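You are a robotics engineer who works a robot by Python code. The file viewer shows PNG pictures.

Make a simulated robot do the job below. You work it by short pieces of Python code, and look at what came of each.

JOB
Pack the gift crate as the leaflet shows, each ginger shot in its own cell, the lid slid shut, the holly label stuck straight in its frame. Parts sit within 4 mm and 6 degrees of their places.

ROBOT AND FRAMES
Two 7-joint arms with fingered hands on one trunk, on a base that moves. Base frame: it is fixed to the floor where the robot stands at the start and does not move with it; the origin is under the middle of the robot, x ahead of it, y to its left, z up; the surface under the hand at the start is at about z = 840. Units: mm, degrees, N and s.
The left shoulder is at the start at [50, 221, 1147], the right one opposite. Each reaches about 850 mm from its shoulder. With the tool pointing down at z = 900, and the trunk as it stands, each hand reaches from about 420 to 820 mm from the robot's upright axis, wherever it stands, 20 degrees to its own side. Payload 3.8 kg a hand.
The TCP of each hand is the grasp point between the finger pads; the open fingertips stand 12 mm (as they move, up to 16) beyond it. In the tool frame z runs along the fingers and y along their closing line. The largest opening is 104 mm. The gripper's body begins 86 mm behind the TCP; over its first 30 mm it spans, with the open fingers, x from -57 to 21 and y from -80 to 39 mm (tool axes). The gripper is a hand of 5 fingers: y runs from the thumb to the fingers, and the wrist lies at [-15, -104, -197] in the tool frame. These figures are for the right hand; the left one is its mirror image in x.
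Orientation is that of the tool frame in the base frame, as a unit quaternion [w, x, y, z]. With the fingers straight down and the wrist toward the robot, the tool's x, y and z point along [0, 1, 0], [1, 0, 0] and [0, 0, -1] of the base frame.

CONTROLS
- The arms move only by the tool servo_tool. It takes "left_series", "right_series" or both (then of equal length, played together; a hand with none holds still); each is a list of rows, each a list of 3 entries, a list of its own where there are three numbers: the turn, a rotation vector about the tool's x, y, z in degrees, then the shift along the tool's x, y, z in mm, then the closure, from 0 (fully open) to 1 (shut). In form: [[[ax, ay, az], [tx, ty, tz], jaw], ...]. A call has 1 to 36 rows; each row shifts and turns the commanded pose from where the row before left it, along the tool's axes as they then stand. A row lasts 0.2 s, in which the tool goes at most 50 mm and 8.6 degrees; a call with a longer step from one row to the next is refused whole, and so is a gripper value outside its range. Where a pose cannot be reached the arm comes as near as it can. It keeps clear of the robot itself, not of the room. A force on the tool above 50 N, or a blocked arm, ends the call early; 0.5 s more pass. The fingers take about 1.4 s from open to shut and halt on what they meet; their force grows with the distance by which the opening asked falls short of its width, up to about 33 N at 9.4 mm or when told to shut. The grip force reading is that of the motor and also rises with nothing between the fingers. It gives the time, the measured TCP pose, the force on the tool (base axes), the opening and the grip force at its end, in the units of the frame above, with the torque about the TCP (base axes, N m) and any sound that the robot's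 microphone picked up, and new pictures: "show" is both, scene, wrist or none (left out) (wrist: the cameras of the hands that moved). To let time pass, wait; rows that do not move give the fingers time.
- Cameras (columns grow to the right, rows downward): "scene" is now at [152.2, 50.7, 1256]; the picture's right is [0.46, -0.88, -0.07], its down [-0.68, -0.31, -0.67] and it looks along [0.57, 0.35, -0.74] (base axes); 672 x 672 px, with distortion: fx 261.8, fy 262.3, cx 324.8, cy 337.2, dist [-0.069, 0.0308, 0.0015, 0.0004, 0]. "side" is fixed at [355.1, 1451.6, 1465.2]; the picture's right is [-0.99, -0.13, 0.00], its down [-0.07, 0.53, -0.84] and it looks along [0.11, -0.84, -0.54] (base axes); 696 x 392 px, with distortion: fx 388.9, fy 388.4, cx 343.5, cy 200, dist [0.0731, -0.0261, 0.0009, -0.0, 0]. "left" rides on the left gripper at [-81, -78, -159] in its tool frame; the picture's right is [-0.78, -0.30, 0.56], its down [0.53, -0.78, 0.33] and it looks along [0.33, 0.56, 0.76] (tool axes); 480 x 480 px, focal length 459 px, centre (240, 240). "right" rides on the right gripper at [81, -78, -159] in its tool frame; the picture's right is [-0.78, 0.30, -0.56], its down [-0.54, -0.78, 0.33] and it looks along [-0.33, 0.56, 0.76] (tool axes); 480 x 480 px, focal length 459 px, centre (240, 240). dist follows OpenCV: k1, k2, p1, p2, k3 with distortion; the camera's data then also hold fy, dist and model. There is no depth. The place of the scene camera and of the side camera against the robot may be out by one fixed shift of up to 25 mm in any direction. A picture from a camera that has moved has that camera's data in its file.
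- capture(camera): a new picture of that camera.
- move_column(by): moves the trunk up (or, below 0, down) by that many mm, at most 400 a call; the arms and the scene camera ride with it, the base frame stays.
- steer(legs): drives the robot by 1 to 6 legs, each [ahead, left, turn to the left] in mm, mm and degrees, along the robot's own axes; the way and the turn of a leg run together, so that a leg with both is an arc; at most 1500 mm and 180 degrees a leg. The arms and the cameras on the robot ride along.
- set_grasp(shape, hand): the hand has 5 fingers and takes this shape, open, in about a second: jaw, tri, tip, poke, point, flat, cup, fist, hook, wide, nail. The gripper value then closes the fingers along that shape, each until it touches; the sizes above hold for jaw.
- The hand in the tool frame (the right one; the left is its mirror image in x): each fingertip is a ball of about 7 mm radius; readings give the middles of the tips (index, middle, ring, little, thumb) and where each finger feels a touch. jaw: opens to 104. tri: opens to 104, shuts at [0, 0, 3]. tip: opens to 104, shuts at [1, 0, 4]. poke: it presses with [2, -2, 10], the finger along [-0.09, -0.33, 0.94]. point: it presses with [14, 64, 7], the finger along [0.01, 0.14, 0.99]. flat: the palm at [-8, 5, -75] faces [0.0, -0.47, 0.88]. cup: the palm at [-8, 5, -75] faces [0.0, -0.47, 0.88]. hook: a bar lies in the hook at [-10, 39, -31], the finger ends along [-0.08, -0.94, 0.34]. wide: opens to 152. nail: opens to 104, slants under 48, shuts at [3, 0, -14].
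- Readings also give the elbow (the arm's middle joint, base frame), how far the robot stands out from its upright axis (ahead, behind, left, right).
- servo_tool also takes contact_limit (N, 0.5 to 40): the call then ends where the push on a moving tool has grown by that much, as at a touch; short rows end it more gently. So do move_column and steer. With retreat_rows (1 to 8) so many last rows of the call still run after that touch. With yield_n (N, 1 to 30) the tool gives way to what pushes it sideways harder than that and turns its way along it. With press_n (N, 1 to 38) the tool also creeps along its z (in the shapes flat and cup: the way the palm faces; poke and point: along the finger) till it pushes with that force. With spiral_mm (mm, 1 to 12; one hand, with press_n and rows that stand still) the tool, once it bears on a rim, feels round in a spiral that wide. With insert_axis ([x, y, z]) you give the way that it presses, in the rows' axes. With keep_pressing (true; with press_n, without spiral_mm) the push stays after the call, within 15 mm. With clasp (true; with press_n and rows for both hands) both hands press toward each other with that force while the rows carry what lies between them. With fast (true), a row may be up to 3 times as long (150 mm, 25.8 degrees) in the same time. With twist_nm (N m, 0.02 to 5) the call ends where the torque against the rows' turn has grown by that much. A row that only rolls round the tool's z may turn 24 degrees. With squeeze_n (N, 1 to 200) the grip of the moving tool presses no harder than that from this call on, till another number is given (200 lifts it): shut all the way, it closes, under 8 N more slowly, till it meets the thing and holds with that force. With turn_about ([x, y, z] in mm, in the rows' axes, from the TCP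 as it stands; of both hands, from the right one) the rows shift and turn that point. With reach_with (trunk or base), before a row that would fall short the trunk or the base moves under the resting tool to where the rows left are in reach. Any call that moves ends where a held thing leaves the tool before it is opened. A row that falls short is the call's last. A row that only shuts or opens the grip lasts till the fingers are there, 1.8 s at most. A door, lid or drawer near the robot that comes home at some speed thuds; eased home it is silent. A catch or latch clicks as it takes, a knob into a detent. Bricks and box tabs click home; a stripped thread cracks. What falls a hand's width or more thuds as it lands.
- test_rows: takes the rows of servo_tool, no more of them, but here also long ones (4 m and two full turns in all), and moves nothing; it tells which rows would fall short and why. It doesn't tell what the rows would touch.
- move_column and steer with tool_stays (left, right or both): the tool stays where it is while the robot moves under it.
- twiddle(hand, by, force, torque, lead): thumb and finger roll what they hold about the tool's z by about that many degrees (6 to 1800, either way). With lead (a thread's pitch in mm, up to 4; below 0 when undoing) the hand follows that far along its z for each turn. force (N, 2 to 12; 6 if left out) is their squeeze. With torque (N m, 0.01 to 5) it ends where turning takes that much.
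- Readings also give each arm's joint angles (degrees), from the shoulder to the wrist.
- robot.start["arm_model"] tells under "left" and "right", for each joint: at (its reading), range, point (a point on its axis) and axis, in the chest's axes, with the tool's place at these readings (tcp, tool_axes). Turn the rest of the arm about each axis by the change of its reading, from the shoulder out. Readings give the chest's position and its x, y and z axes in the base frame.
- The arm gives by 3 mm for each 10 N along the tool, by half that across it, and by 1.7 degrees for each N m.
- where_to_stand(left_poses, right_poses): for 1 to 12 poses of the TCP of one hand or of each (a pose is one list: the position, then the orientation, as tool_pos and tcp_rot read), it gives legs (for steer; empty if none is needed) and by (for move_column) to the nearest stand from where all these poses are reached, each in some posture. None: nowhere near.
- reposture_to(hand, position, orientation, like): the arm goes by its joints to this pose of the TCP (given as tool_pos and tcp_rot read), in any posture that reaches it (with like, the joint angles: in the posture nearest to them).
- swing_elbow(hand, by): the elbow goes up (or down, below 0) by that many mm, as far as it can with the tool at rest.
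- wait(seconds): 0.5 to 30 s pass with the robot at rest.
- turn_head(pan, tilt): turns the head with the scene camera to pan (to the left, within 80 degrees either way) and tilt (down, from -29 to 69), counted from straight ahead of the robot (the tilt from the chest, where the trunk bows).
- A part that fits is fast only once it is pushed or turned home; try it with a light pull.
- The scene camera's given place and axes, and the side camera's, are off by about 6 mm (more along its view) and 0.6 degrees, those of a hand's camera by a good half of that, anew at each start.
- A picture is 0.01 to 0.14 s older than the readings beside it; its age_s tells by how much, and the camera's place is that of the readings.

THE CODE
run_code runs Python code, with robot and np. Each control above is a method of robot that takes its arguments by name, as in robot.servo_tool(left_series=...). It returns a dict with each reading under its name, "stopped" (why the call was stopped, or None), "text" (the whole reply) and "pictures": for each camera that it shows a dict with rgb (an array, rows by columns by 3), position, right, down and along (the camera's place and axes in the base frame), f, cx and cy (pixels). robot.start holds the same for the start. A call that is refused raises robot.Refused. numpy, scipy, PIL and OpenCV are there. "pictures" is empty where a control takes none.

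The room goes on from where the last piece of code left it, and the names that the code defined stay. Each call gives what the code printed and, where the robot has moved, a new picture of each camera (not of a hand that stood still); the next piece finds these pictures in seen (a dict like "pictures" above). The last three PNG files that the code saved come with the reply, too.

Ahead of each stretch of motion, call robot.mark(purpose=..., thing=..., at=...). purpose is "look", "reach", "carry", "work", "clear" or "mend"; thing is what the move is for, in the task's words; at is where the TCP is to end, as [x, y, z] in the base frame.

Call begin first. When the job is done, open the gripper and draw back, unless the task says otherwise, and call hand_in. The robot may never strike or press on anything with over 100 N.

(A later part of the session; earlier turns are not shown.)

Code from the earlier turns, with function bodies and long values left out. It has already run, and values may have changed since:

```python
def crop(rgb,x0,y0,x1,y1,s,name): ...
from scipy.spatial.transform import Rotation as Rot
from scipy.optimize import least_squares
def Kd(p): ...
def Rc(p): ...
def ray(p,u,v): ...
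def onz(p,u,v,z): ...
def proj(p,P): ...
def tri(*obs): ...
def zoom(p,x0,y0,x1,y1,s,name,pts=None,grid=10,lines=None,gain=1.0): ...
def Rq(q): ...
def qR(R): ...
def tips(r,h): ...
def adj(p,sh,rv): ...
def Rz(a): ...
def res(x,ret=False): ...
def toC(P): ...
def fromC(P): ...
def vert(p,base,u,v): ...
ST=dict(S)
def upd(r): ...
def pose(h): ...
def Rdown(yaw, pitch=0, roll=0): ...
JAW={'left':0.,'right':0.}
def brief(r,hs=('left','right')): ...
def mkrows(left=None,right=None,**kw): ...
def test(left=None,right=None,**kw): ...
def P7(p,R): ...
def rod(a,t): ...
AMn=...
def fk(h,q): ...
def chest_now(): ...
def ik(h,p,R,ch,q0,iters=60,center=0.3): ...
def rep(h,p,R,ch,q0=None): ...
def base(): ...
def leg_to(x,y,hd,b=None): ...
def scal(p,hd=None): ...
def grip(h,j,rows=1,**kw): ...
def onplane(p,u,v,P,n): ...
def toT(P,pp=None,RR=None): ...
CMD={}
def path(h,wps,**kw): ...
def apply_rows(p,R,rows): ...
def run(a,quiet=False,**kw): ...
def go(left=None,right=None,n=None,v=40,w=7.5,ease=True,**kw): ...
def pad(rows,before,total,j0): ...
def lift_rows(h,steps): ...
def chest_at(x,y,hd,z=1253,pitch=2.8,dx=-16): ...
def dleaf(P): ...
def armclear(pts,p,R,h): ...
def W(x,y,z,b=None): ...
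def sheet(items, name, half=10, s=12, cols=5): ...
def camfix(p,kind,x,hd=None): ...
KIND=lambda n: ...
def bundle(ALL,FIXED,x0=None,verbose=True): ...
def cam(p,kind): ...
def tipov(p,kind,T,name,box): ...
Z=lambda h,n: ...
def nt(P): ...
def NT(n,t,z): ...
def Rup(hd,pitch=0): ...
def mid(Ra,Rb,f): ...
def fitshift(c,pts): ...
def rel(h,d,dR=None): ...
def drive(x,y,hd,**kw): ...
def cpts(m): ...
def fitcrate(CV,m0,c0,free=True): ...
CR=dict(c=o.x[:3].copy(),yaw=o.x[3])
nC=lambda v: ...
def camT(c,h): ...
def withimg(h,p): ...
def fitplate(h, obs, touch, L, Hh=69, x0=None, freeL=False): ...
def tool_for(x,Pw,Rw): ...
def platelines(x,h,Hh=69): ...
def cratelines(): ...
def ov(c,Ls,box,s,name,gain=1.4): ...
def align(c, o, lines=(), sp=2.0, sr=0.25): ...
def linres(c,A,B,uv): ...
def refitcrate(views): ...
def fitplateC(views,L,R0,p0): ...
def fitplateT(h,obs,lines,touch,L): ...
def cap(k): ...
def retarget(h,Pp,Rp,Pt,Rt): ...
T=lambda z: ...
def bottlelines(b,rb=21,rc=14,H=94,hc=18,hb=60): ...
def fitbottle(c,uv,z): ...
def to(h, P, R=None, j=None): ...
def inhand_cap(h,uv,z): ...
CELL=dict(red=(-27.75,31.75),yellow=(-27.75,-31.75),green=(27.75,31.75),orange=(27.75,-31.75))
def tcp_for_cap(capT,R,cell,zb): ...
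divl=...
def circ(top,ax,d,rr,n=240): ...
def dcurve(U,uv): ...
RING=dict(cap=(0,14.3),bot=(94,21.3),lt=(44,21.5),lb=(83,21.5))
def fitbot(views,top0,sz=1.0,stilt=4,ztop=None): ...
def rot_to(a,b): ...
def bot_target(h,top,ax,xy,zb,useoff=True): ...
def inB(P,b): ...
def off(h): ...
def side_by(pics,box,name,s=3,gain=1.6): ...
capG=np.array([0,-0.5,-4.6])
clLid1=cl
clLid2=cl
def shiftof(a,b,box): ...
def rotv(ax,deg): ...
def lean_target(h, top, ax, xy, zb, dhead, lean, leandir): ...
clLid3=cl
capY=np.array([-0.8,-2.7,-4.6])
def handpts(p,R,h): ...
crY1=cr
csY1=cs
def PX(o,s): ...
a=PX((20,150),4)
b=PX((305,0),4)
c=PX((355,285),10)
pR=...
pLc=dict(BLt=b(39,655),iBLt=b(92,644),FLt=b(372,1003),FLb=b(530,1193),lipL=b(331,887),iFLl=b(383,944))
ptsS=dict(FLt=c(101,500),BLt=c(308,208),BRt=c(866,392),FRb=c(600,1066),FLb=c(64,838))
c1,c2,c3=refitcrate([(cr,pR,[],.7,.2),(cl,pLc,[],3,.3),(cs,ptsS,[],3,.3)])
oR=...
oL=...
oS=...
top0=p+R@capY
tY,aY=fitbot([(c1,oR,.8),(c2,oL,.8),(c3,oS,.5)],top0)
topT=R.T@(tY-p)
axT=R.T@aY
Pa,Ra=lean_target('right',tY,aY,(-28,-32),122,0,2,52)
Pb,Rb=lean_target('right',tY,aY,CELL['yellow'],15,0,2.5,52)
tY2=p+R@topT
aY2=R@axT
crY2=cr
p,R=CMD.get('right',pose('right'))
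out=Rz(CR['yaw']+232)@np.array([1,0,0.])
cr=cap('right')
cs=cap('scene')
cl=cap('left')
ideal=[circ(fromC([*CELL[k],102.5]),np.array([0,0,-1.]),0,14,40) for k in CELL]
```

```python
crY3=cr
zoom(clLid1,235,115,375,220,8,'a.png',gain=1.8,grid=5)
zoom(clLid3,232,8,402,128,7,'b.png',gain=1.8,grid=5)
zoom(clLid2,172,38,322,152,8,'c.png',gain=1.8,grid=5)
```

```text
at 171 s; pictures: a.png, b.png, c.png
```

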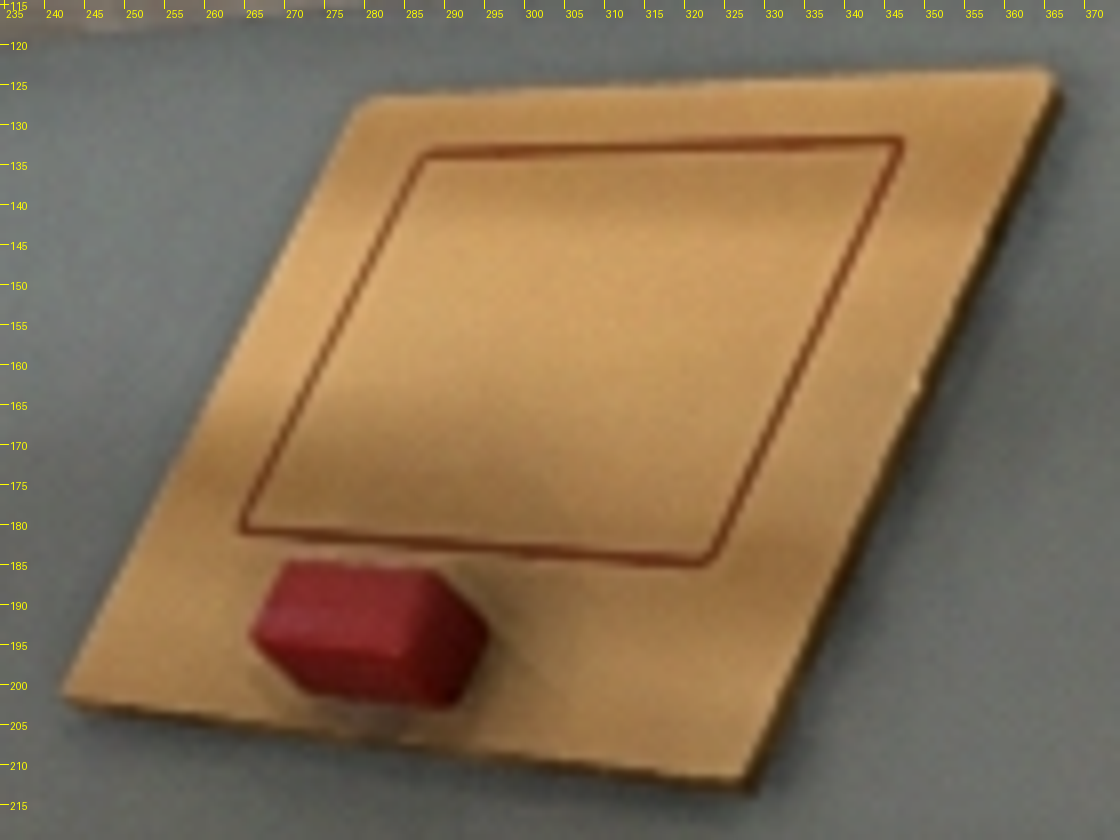

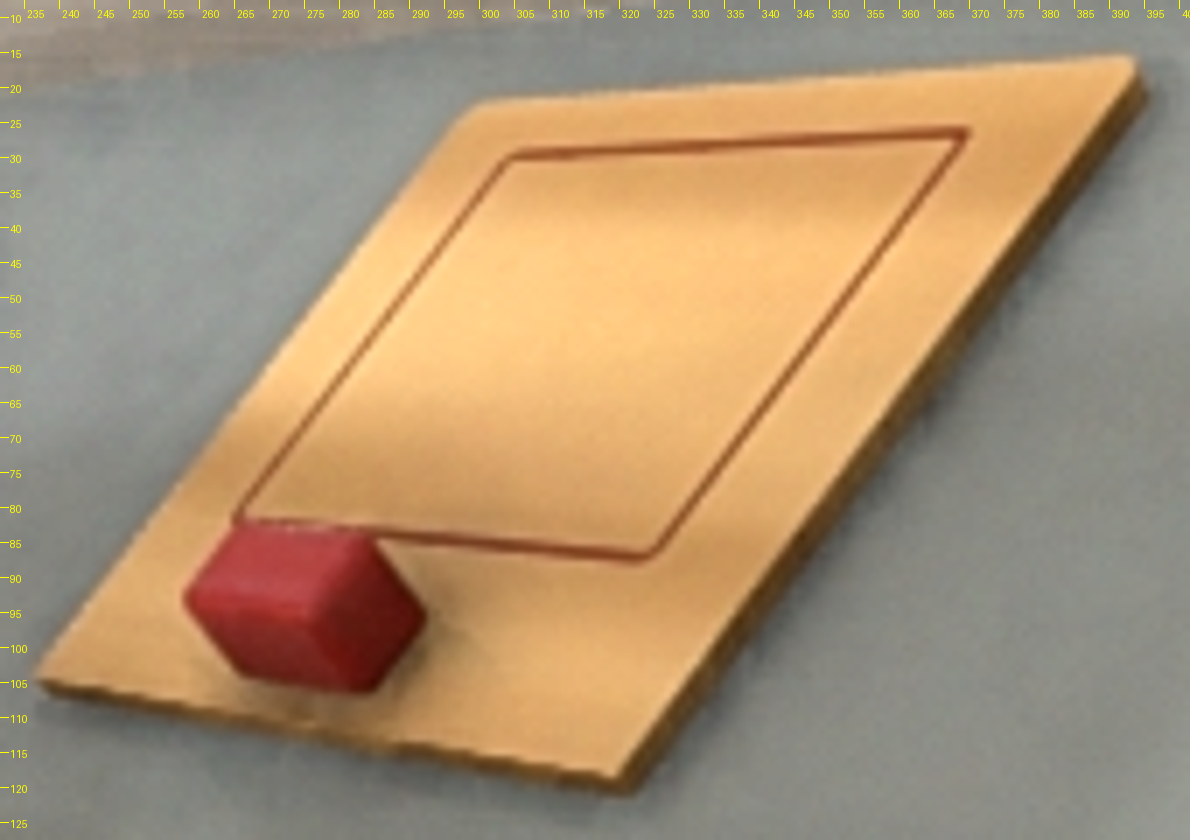

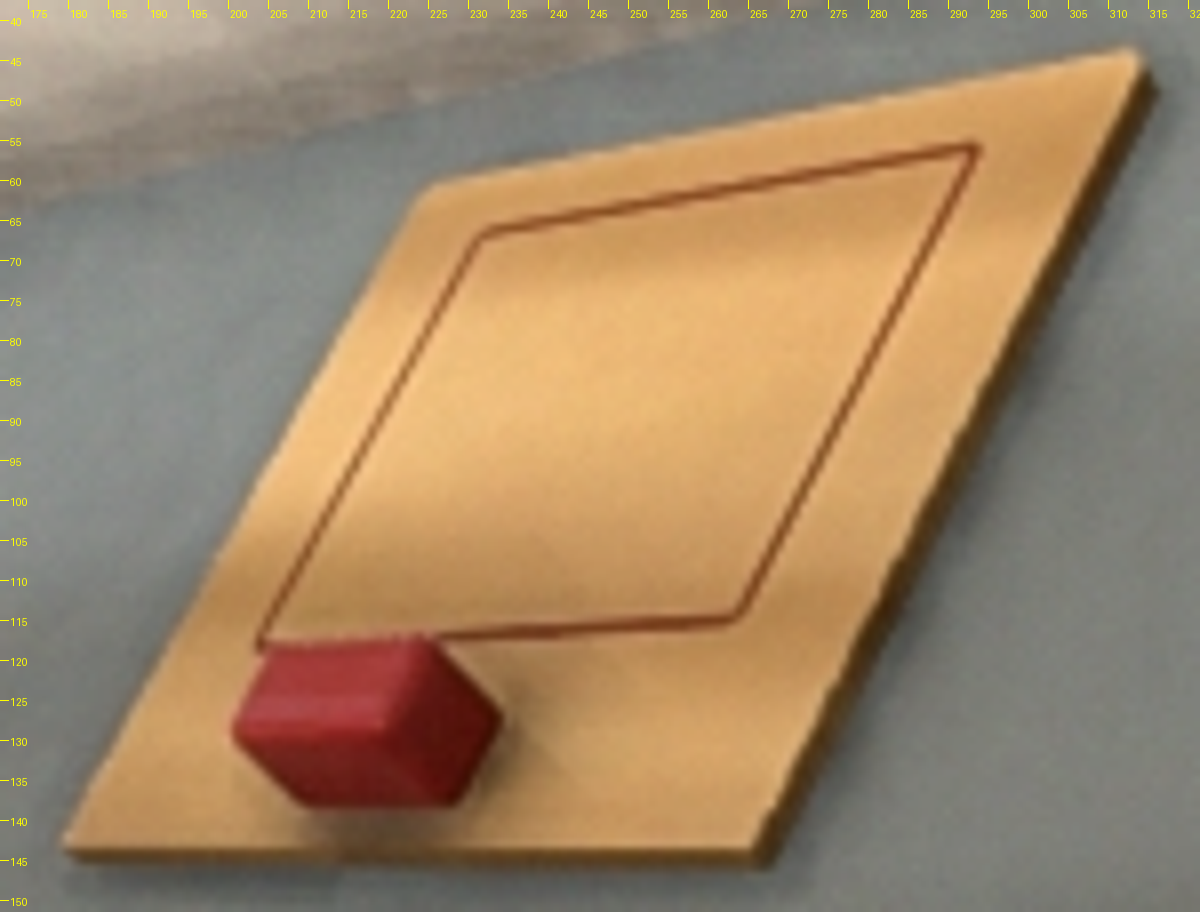

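```python
def lpts(m):
    Wd,D,T,fx,FW,FD,kx,kw,kd,kh=m; a,b=D/2,Wd/2
    d=dict(FL=(-a,b,0),FR=(-a,-b,0),BL=(a,b,0),BR=(a,-b,0),FLb=(-a,b,-T),FRb=(-a,-b,-T),BRb=(a,-b,-T),BLb=(a,b,-T))
    for n,sx,sy in (('FL',-1,1),('FR',-1,-1),('BL',1,1),('BR',1,-1)):
        d['f'+n]=(fx+sx*FD/2,sy*FW/2,0); d['k'+n]=(kx+sx*kd/2,sy*kw/2,kh); d['k'+n+'b']=(kx+sx*kd/2,sy*kw/2,0)
    return d
a=PX((235,115),8); b=PX((232,8),7); c=PX((172,38),8)
o1=dict(FL=a(57,693),FR=a(743,779),BL=a(363,97),BR=a(1056,67),FRb=a(757,797),BRb=a(1066,92),fFL=a(241,529),fFR=a(708,563),fBL=a(423,155),fBR=a(903,141),kFL=a(247,638),kBL=a(287,560),kBR=a(437,567),kFR=a(402,652),kFLb=a(302,696),kFRb=a(452,710),kBRb=a(492,632))
o3=dict(FL=b(33,678),FR=b(618,777),BL=b(475,102),BR=b(1138,55),FRb=b(632,799),BRb=b(1152,88),fFL=b(235,521),fFR=b(647,558),fBL=b(509,157),fBR=b(969,131),kFL=b(180,602),kBR=b(368,532),kFR=b(312,613),kFLb=b(240,679),kFRb=b(372,696),kBRb=b(429,614))
o2=dict(FL=c(59,847),FR=c(750,849),BL=c(426,187),BR=c(1140,46),FRb=c(770,871),BRb=c(1161,86),fFL=c(258,648),fFR=c(737,621),fBL=c(481,235),fBR=c(980,147),kFL=c(227,735),kBL=c(272,643),kBR=c(430,635),kFR=c(382,731),kFLb=c(300,807),kFRb=c(457,807),kBRb=c(505,717))
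VW=[(clLid1,o1),(clLid2,o2),(clLid3,o3)]
def f(z):
    P=lpts(z[4:14]); e=[]
    for i,(cc,o) in enumerate(VW):
        cc=adj(cc,z[14+6*i:17+6*i],z[17+6*i:20+6*i])
        X=np.array([P[k] for k in o])@Rz(z[3]).T+z[:3]
        e+=list(((proj(cc,X)-np.array(list(o.values())))/.5).ravel()); e+=list(z[14+6*i:17+6*i]/1.5)+list(z[17+6*i:20+6*i]/.2)
    return np.r_[e,(z[2]-z[6]-841)/.7]
o=least_squares(f,np.r_[695,283,847,8,133,118,6,8,97,72,-48,28,14,16,np.zeros(18)],loss='soft_l1')
print(o.x[:4],o.x[4:14],np.abs(o.fun).max(),np.std(o.fun)); print(o.x[14:].reshape(-1,6))
LM=o.x[4:14].copy(); LID=dict(c=o.x[:3].copy(),yaw=o.x[3])
fromL=lambda P:LID['c']+np.array(P,float)@Rz(LID['yaw']).T
toL=lambda P:(np.array(P)-LID['c'])@Rz(LID['yaw'])
def lidlines(c=None,R=None):
    P=lpts(LM); c=LID['c'] if c is None else c; R=Rz(LID['yaw']) if R is None else R
    return [c+np.array([P[k] for k in L])@R.T for L in (['FL','FR','BR','BL','FL'],['FLb','FRb','BRb','BLb','FLb'],['fFL','fFR','fBR','fBL','fFL'],['kFL','kFR','kBR','kBL','kFL'],['kFLb','kFRb','kBRb','kBLb','kFLb'])]
print('knob',fromL([LM[6],0,LM[9]]))
ov(crY1,lidlines(),(220,0,340,110),8,'a.png'); ov(cap('side'),lidlines(),(255,140,320,180),14,'b.png')
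zoom(crY2,70,80,200,150,9,'c.png',gain=1.6,grid=5)
```

```text
[693.5 281.5 846.3   7.7] [131.6 116.4   5.4  10.4  91.5  72.2 -46.3  29.5  13.9  16.3] 2.715431910093571 0.809716617208308
[[-0.6  0.5 -0.6 -0.1  0.   0. ]
 [ 0.3 -0.6  0.3  0.   0.1 -0. ]
 [ 0.2  0.   0.5  0.1 -0.1  0. ]]
knob [647.6 275.3 862.6]
at 171 s; pictures: a.png, b.png, c.png
```

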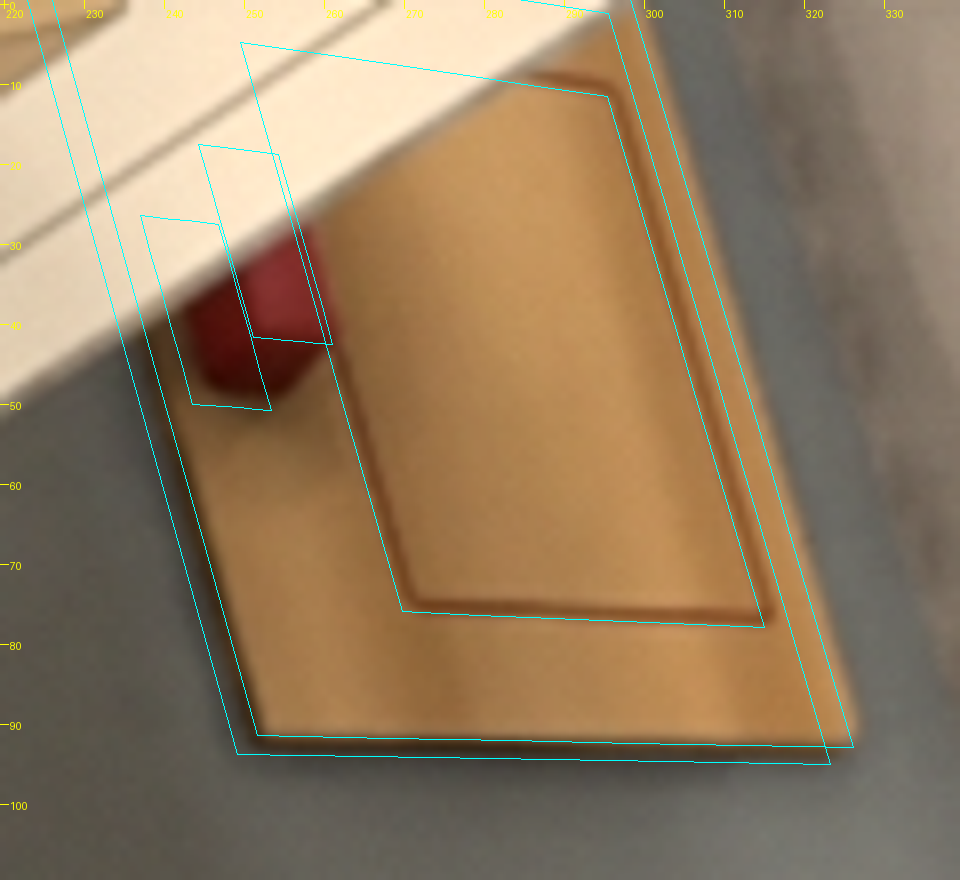

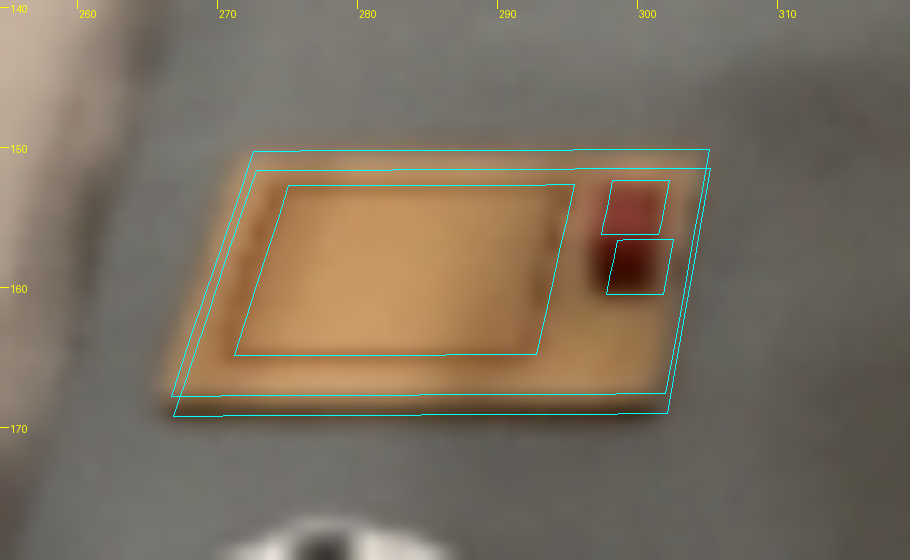

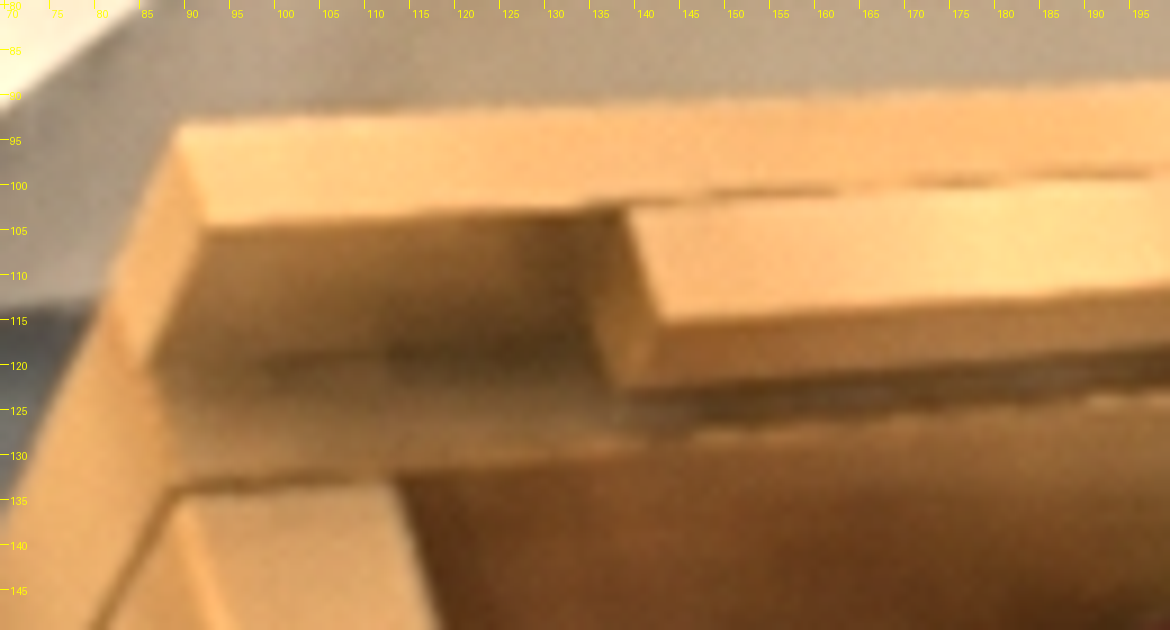

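```python
m=AMn['right']; print(m['rng'].tolist())
KN=fromL([LM[6],0,11]); RK=Rdown(LID['yaw']+90,0)
q0=np.array(ST['right_joint angles'])+[0,0,0,0,180,0,180]; q0[5]*=-1
edge=lambda x,y:-(np.array([x,y])-[66.3,922.3])@np.array([np.cos(np.radians(9.9)),np.sin(np.radians(9.9))])
res=[]
for hd in (10,25,40,55):
  for y in (-100,0,100,200):
    for ed in (250,290):
      x=66.3+(922.3-y)*np.tan(np.radians(9.9))-ed/np.cos(np.radians(9.9))
      for pt in (0,10):
        ch=chest_at(x,y,hd,z=1257); R=Rdown(LID['yaw']+90,pt)
        q,e,mg,pts=ik('right',KN,R,ch,q0)
        if e<2: print(hd,round(x),y,ed,pt,'mg %.0f'%mg,q,'el',pts[3],armclear(pts,KN,R,'right'))
```

```text
[[-66.0, 170.0], [-23.0, 147.0], [-147.0, 147.0], [2.0, 144.0], [-164.0, 164.0], [-115.0, 115.0], [-172.0, 172.0]]
40 -61 200 250 0 mg 9 [ 66.8  29.8 -39.5  11.1  88.7 -72.1 -92.4] el [ 370.3  105.5 1160.5] (6, 143, 69)
55 -27 0 250 0 mg 28 [ 58.9  35.8 -42.   29.9  89.3 -61.4 -69. ] el [ 420.5  -17.4 1134.9] (49, 145, 69)
55 -27 0 250 10 mg 31 [ 51.5  36.6 -28.6  33.1  92.3 -60.8 -76.7] el [ 416.3  -37.4 1114.6] (75, 152, 74)
55 -44 100 250 0 mg 46 [ 44.8  52.1 -37.8  47.8  97.5 -62.5 -69.3] el [ 414.9  -13.  1127. ] (47, 145, 69)
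55 -44 100 250 10 mg 44 [ 36.5  48.7 -20.4  46.4  98.7 -64.5 -78.3] el [ 402.1  -19.5 1103.8] (66, 152, 74)
55 -61 200 250 0 mg 49 [ 31.4  61.8 -28.3  51.5 105.4 -65.3 -77.5] el [ 393.3   26.3 1135.8] (26, 145, 69)
55 -61 200 250 10 mg 44 [ 24.7  55.3  -8.9  46.9 103.5 -70.7 -86. ] el [ 379.9   30.2 1108.4] (41, 152, 74)
55 -102 200 290 0 mg 14 [ 56.4  48.6 -31.1  15.6  93.9 -74.3 -93.8] el [ 367.1  120.  1154.2] (4, 145, 69)
at 171 s; pictures: none, as the robot has not moved
```

```python
def standxy(y,ed): return 66.3+(922.3-y)*np.tan(np.radians(9.9))-ed/np.cos(np.radians(9.9))
for hd in (50,60,70):
  for y in (-60,-20,20,60):
    for ed in (250,280):
      x=standxy(y,ed); ch=chest_at(x,y,hd,z=1257); R=Rdown(LID['yaw']+90,4)
      q,e,mg,pts=ik('right',KN,R,ch,q0)
      if e<2: print(hd,round(x),y,ed,'mg %.0f'%mg,q,'el',pts[3],armclear(pts,KN,R,'right'))
print('orange')
for y in (380,450,520,590):
  for hdb in (0,15):
    x=standxy(y,270); ch=chest_at(x,y,hdb,z=1257); P=np.array([540.3,843.4,931]); R=Rdown(15,10)
    q,e,mg,pts=ik('left',P,R,ch,ST['left_joint angles']); print(round(x),y,hdb,'err %.0f mg %.0f'%(e,mg),q,pts[3])
ch=chest_now(); b=base()
Pc=W(430,-220,1130); Rcar=Rdown(b[2]+35,0)
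qn,e,mg,pts=ik('right',Pc,Rcar,ch,q0); print(Pc,qn,e,mg,pts[3])
P1=np.array([440,-130,1110.]); q1,e,mg,pts=ik('right',P1,pose('right')[1],ch,ST['right_joint angles'],center=.02); print(q1,e)
for s in np.linspace(0,1,7):
    P,R,pts,_=fk('right',q1+(qn-q1)*s); print(ch[0]+ch[1]@P,ch[0]+ch[1]@pts[5])
```

```text
50 -30 20 250 mg 14 [ 64.5  26.9 -36.7  15.6  88.1 -62.9 -80.9] el [ 403.1   10.8 1149. ] (41, 146, 70)
50 -37 60 250 mg 30 [ 55.8  36.4 -36.8  31.9  91.4 -63.9 -75.7] el [ 404.8   -5.3 1126.2] (49, 146, 70)
60 -16 -60 250 mg 25 [ 58.1  35.1 -36.7  26.8  89.5 -58.5 -70.3] el [ 429.4  -37.6 1133. ] (66, 146, 70)
60 -23 -20 250 mg 38 [ 50.1  43.5 -35.9  39.6  93.1 -58.6 -67. ] el [ 433.9  -47.8 1120.8] (71, 146, 70)
60 -30 20 250 mg 45 [ 43.4  49.7 -33.4  46.8  96.6 -58.8 -67.1] el [ 432.2  -46.6 1118.5] (70, 146, 70)
60 -60 20 280 mg 22 [ 55.6  41.6 -31.1  24.1  92.1 -64.2 -79.4] el [ 399.7    9.4 1137.1] (42, 146, 70)
60 -37 60 250 mg 49 [ 36.7  54.8 -29.7  51.5 100.  -59.3 -68.7] el [ 426.9  -39.5 1119.9] (67, 146, 70)
60 -67 60 280 mg 31 [ 47.7  48.  -28.5  33.2  95.5 -65.1 -78.1] el [ 397.7    7.8 1127.7] (42, 146, 70)
70 -16 -60 250 mg 47 [ 38.6  54.8 -31.4  48.9  98.4 -53.8 -61.3] el [ 459.1  -73.4 1123.2] (83, 146, 70)
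70 -46 -60 280 mg 28 [ 48.9  48.  -28.6  30.3  94.1 -59.7 -72. ] el [ 421.5  -28.  1131.1] (61, 146, 70)
70 -23 -20 250 mg 53 [ 29.5  60.5 -27.   55.  103.2 -53.  -62.6] el [ 457.7  -70.3 1128.2] (81, 146, 70)
70 -53 -20 280 mg 38 [ 38.9  54.3 -24.7  39.8  98.3 -59.7 -70.8] el [ 422.6  -31.9 1125.4] (63, 146, 70)
70 -30 20 250 mg 55 [ 19.4  65.4 -21.3  59.3 108.9 -52.2 -65.4] el [ 453.3  -62.6 1137.2] (78, 146, 70)
70 -60 20 280 mg 43 [ 29.5  59.  -19.2  45.4 102.3 -60.  -71.8] el [ 419.1  -26.9 1125.9] (60, 146, 70)
70 -37 60 250 mg 47 [  8.5  70.5 -16.4  62.  117.4 -50.8 -70.1] el [ 448.4  -50.3 1153.2] (72, 146, 70)
70 -67 60 280 mg 47 [ 19.9  62.5 -12.7  48.7 106.3 -60.6 -74.3] el [ 412.9  -16.4 1129.4] (55, 146, 70)
orange
-113 380 0 err 0 mg 61 [ 41.2  38.1 -16.4  62.6  30.7 -51.   12.8] [  78.7  774.6 1088.8]
-113 380 15 err 0 mg 29 [ 65.3  17.  -36.3  31.4  36.5 -40.4   4. ] [  89.1  733.9 1145.2]
-125 450 0 err 0 mg 58 [ 42.2  34.8 -22.7  67.7  23.7 -54.2  23.9] [  75.7  828.2 1082.2]
-125 450 15 err 0 mg 38 [ 63.2  15.2 -43.5  40.3  29.8 -44.   19.3] [  77.1  791.9 1132.4]
-138 520 0 err 0 mg 54 [ 45.4  30.6 -30.3  69.   18.1 -57.2  33.6] [  80.2  876.8 1082.1]
-138 520 15 err 0 mg 34 [ 64.5  10.7 -50.6  41.8  25.4 -46.1  30.8] [  76.2  838.6 1133.7]
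-150 590 0 err 0 mg 48 [ 50.1  25.2 -38.3  66.8  13.9 -59.6  42. ] [  89.6  918.5 1087.9]
-150 590 15 err 0 mg 26 [ 67.9   3.4 -58.5  37.2  23.9 -46.6  40. ] [  80.8  872.4 1145.7]
[ 421.4 -362.2 1130. ] [ 83.1  77.5 -67.  122.9  88.9 -66.2  11.2] 4.094673290257752e-13 21.142732293259257 [ 178.6 -712.5 1252.7]
[  96.2   29.8  -84.3   92.7  -97.6   70.2 -155.9] 1.9249025916485174e-13
[ 440. -130. 1110.] [ 409.5 -202.6 1319.4]
[ 367.8  -66.9 1200.4] [ 416.3 -249.4 1320.4]
[ 396.8  -73.4 1338.1] [ 417.  -295.5 1321.3]
[ 502.3 -149.8 1398. ] [ 411.9 -339.9 1322.3]
[ 580.4 -247.9 1334.1] [ 401.  -381.3 1323.5]
[ 551.2 -321.1 1211.4] [ 385.1 -418.7 1325.2]
[ 421.4 -362.2 1130. ] [ 364.7 -451.2 1327.3]
at 171 s; pictures: none, as the robot has not moved
```

```python
def quat(R): x,y,z,w=Rot.from_matrix(R).as_quat(); return [float(w),float(x),float(y),float(z)]
robot.mark(purpose='clear',thing='yellow ginger shot',at=Pc.tolist())
p,R=CMD['right']
r=go(right=[(p+[-3,-12,50],R,.65),(np.array([440,-150,1110.]),R,.55)],v=40)
try:
    r=upd(robot.reposture_to(hand='right',position=Pc.tolist(),orientation=quat(Rcar),like=[float(v) for v in qn])); CMD.pop('right',None); brief(r)
except robot.Refused as e: print('refused',e)
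print(ST['stands out'])
```

```text
t 172.8 stopped None base [-49.6, -255.2, 14.3] chest [-71.1, -260.2, 1256.5]
right [440.7, -148.8, 1111.8] yaw 54.9 z [-0.086, -0.105, -0.991] F [-0.4, 0.4, 0.3] w 46.2 g 0.0 q [93.9, 33.1, -81.1, 95.6, -98.7, 72.2, -156.8] el [304.2, -532.0, 1265.9]
   right joints allow a turn about the tool's z of [140.0, -10.0]
t 177.6 stopped None base [-49.6, -255.2, 14.3] chest [-72.5, -259.5, 1258.4]
left [291.9, 103.3, 1130.0] yaw -0.1 z [0.142, -0.002, -0.99] F [-0.3, -0.4, 0.3] w 41.9 g 0.1 q [18.0, 54.9, 6.6, 134.1, 59.0, -88.4, 21.5] el [-76.5, 214.9, 1103.8]
right [420.9, -363.0, 1131.4] yaw 49.3 z [-0.003, -0.001, -1.0] F [-0.6, -0.3, -0.1] w 46.0 g 0.1 q [80.1, 77.2, -63.8, 122.6, 88.7, -66.9, 11.0] el [176.8, -712.7, 1252.1]
[499.0, 339.0, 542.0, 571.0]
at 178 s; pictures: scene, right, side
```

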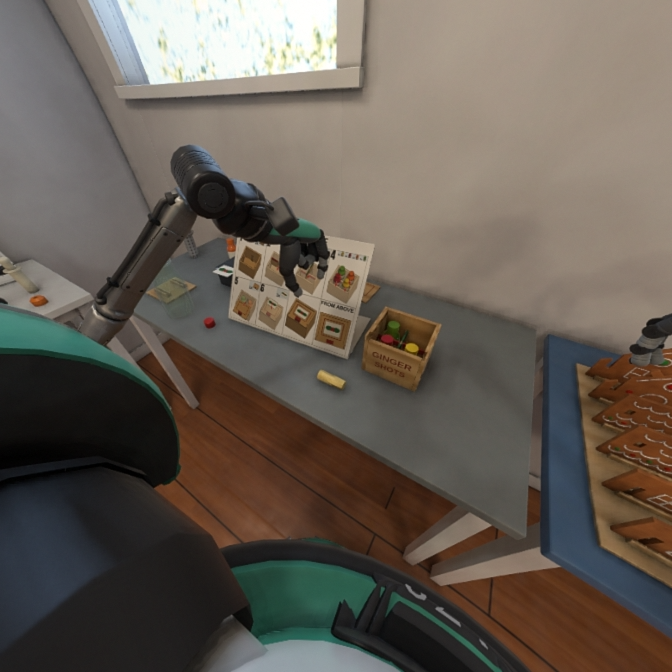

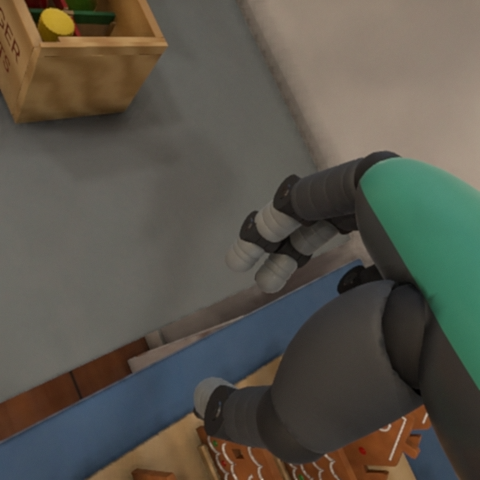

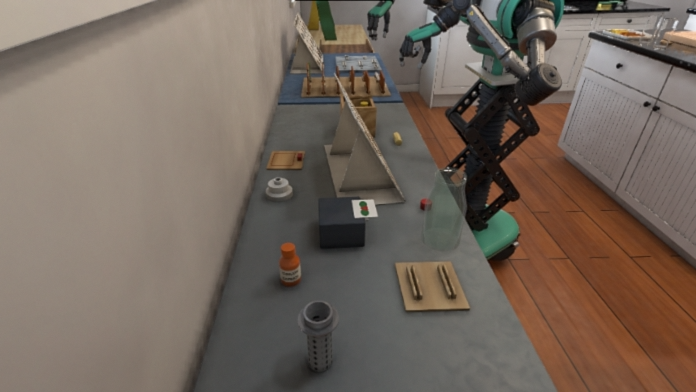

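```python
robot.mark(purpose='reach',thing='orange ginger shot',at=[540.3,843.4,931])
r=drive(-115,385,0)
cs=cap('scene'); cl=cap('left')
ov(cs,bottlelines([540.3,843.4,841]),(230,230,350,340),8,'a.png')
print(ST['stands out'],edge(*base()[:2]))
```

```text
t 182.5 stopped None base [-119.5, 396.4, -0.7] chest [-134.5, 397.8, 1258.9]
left [312.9, 654.2, 1131.6] yaw -15.1 z [0.138, -0.04, -0.99] F [0.4, -0.3, -0.6] w 41.9 g 0.1 q [18.0, 54.9, 6.6, 134.1, 59.0, -88.4, 21.5] el [-17.1, 857.7, 1105.6]
right [315.6, 170.7, 1130.2] yaw 34.3 z [-0.004, 0.002, -1.0] F [-0.4, 0.3, -0.8] w 46.0 g 0.1 q [80.1, 77.1, -63.9, 122.6, 88.5, -66.9, 11.0] el [-12.2, -103.3, 1250.9]
[499.0, 341.0, 542.0, 571.0] 273.45082663649845
at 182 s; pictures: scene, right, left, side, a.png
```

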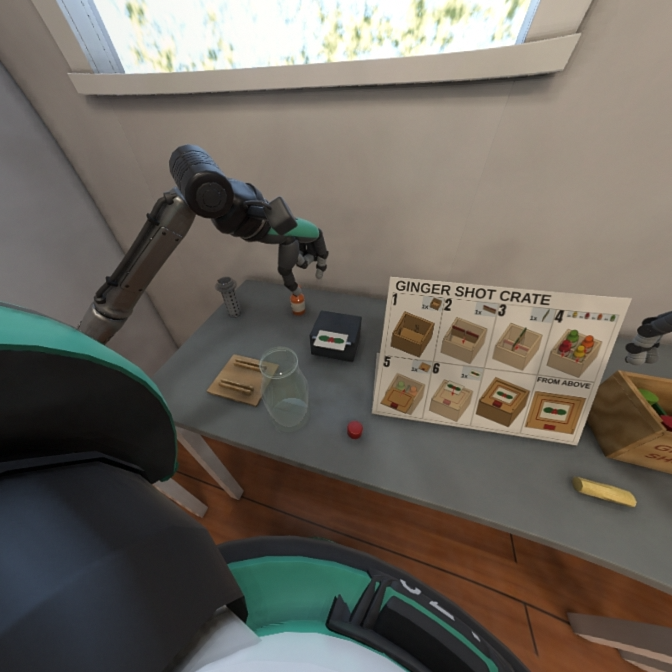

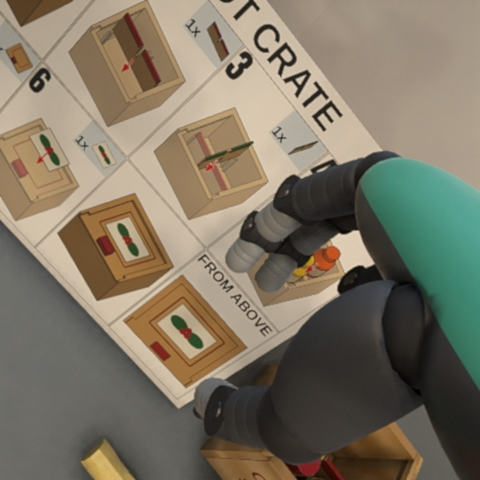

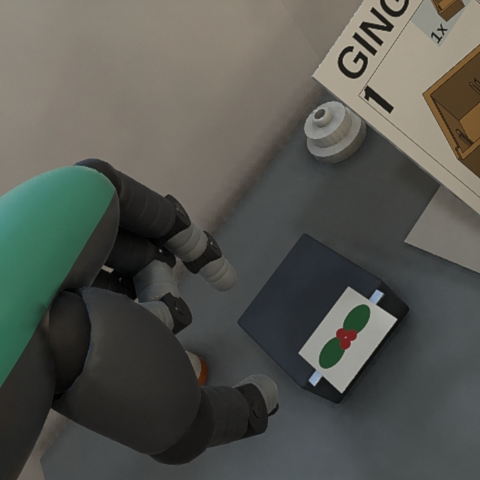

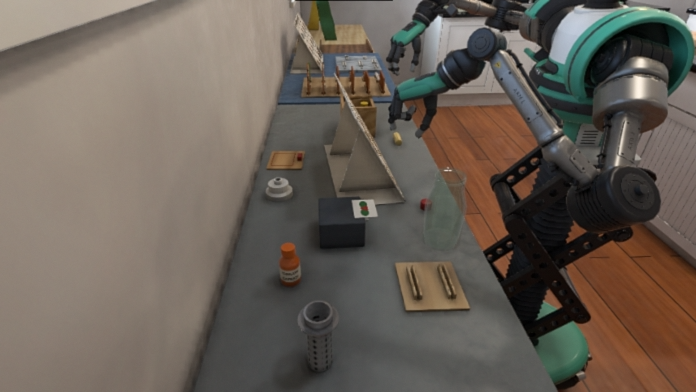

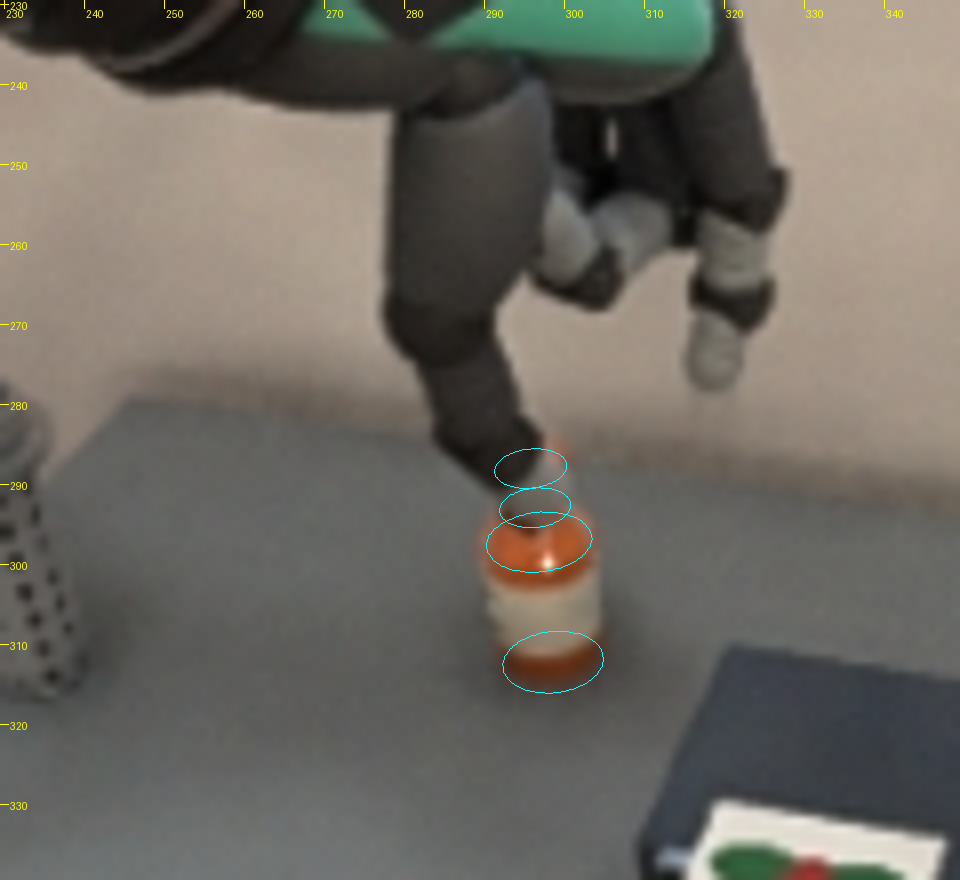

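```python
clLab1=cl; crLeaf=cap('right'); csLab1=cs
RO=Rdown(12,11); TO=np.array([540.3,843.4,935.])
PO=TO-RO@capG
p0,R0=pose('left')
r=go(left=[(np.array([480,800,1050.]),mid(R0,RO,.8),.5),(PO+[0,0,32],RO,.5)],v=42)
cl=cap('left'); cs=cap('scene'); cd=cap('side')
ov(cl,[circ(TO,np.array([0,0,-1.]),*RING[k],40) for k in RING],(160,220,420,460),4,'a.png',gain=1.6)
ov(cd,[circ(TO,np.array([0,0,-1.]),*RING[k],40) for k in RING],(250,190,330,295),9,'b.png',gain=1.4)
print(tips(ST,'left'))
```

```text
t 184.7 stopped None base [-119.5, 396.4, -0.7] chest [-134.4, 398.1, 1258.9]
left [540.1, 846.4, 959.3] yaw 11.9 z [0.187, 0.041, -0.982] F [0.1, -0.4, -0.2] w 51.2 g 0.1 q [40.4, 39.2, -14.5, 67.2, 32.3, -53.9, 10.8] el [76.2, 794.7, 1091.2]
   left joints allow a turn about the tool's z of [50.0, -90.0]
[[ 572.5  852.9  961.8]
 [ 525.9  851.7 1004.6]
 [ 518.2  867.7 1012.1]
 [ 513.3  878.4 1018.4]
 [ 508.5  840.1  949.9]]
at 185 s; pictures: scene, left, side, a.png, b.png
```

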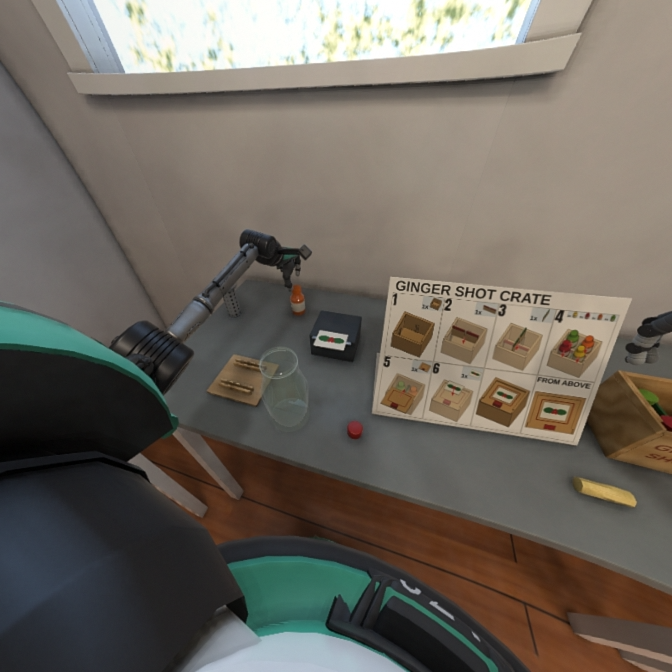

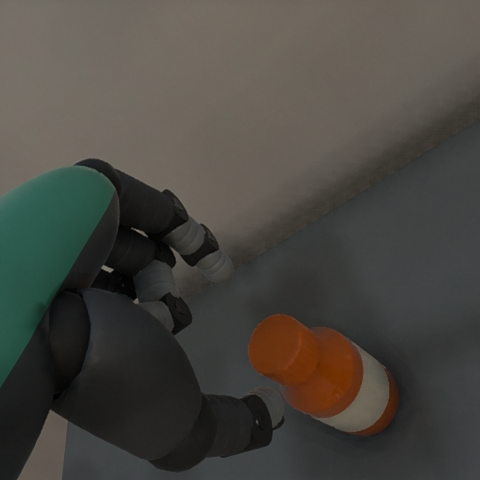

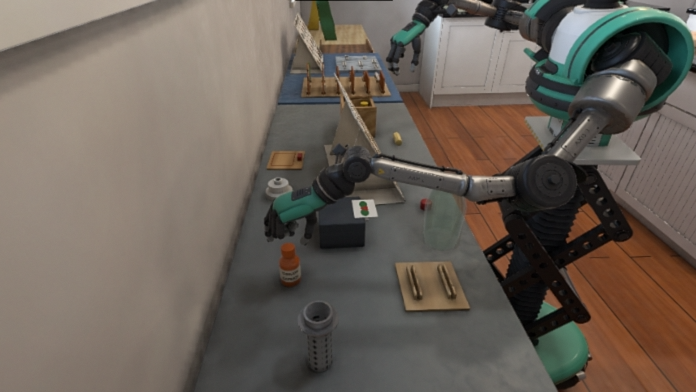

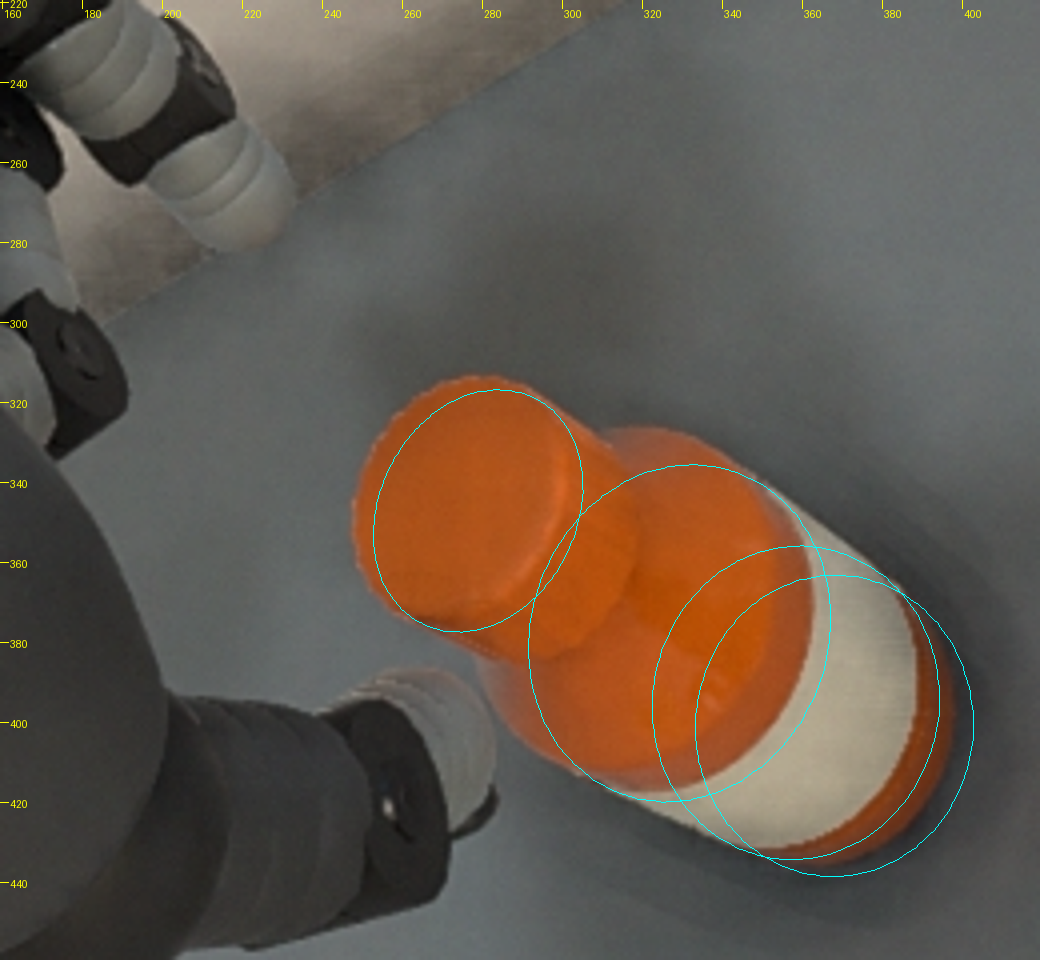

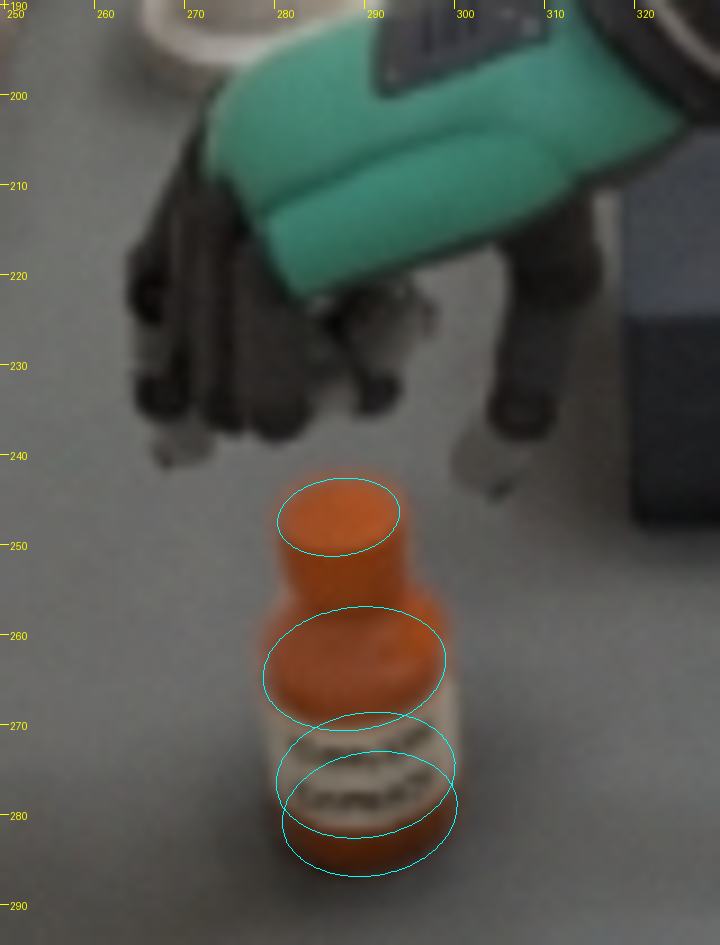

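```python
a=PX((160,220),4)
oO=dict(cap=[a(351,515),a(385,420),a(480,374),a(563,460),a(545,560),a(450,615),a(375,590)],lt=[a(815,610),a(770,735),a(670,793)],lb=[a(917,690),a(870,810),a(780,850)],bot=[a(955,710),a(905,828),a(820,864)])
TO2,aO=fitbot([(cl,oO,.8)],TO,sz=1.5,stilt=.01); print(TO2)
capO=np.array([2.0,-0.9,-5.1])
p,R=pose('left'); pc,Rc_=CMD['left']
Pg=TO2-R@capO+(pc-p)*np.array([1,1,0.5])
r=go(left=[(Pg+[0,0,12],Rc_,.55),(Pg,Rc_,.6)],v=12)
cl=cap('left'); print(toC(pose('left')[0]-TO2+CR['c']), proj(cl,TO2))
zoom(cl,150,230,390,440,4,'a.png',gain=1.7,pts=[(229.5,327)])
```

```text
top [223.6 828.   96.1] bottom [223.6 828.    2.1] tilt [0. 0.] res [0.7 1.8 0.7 0.6 3.  0.6 0.1 0.9 1.8 1.6 1.7 0.1 0.4 0.6 0.8 0.6 1.5 0.  0. ]
[541.5 844.6 937.2]
t 185.8 stopped None base [-119.5, 396.4, -0.7] chest [-134.6, 398.0, 1258.9]
left [544.2, 840.2, 930.6] yaw 11.9 z [0.19, 0.041, -0.981] F [-0.7, 1.0, -0.2] w 38.3 g 0.2 q [39.7, 37.2, -15.3, 63.9, 30.8, -49.9, 10.8] el [78.2, 787.9, 1085.2]
   left joints allow a turn about the tool's z of [50.0, -80.0]
[ 1.8 -4.8 -6.6] [[219.2 332.5]]
at 186 s; pictures: scene, left, side, a.png
```

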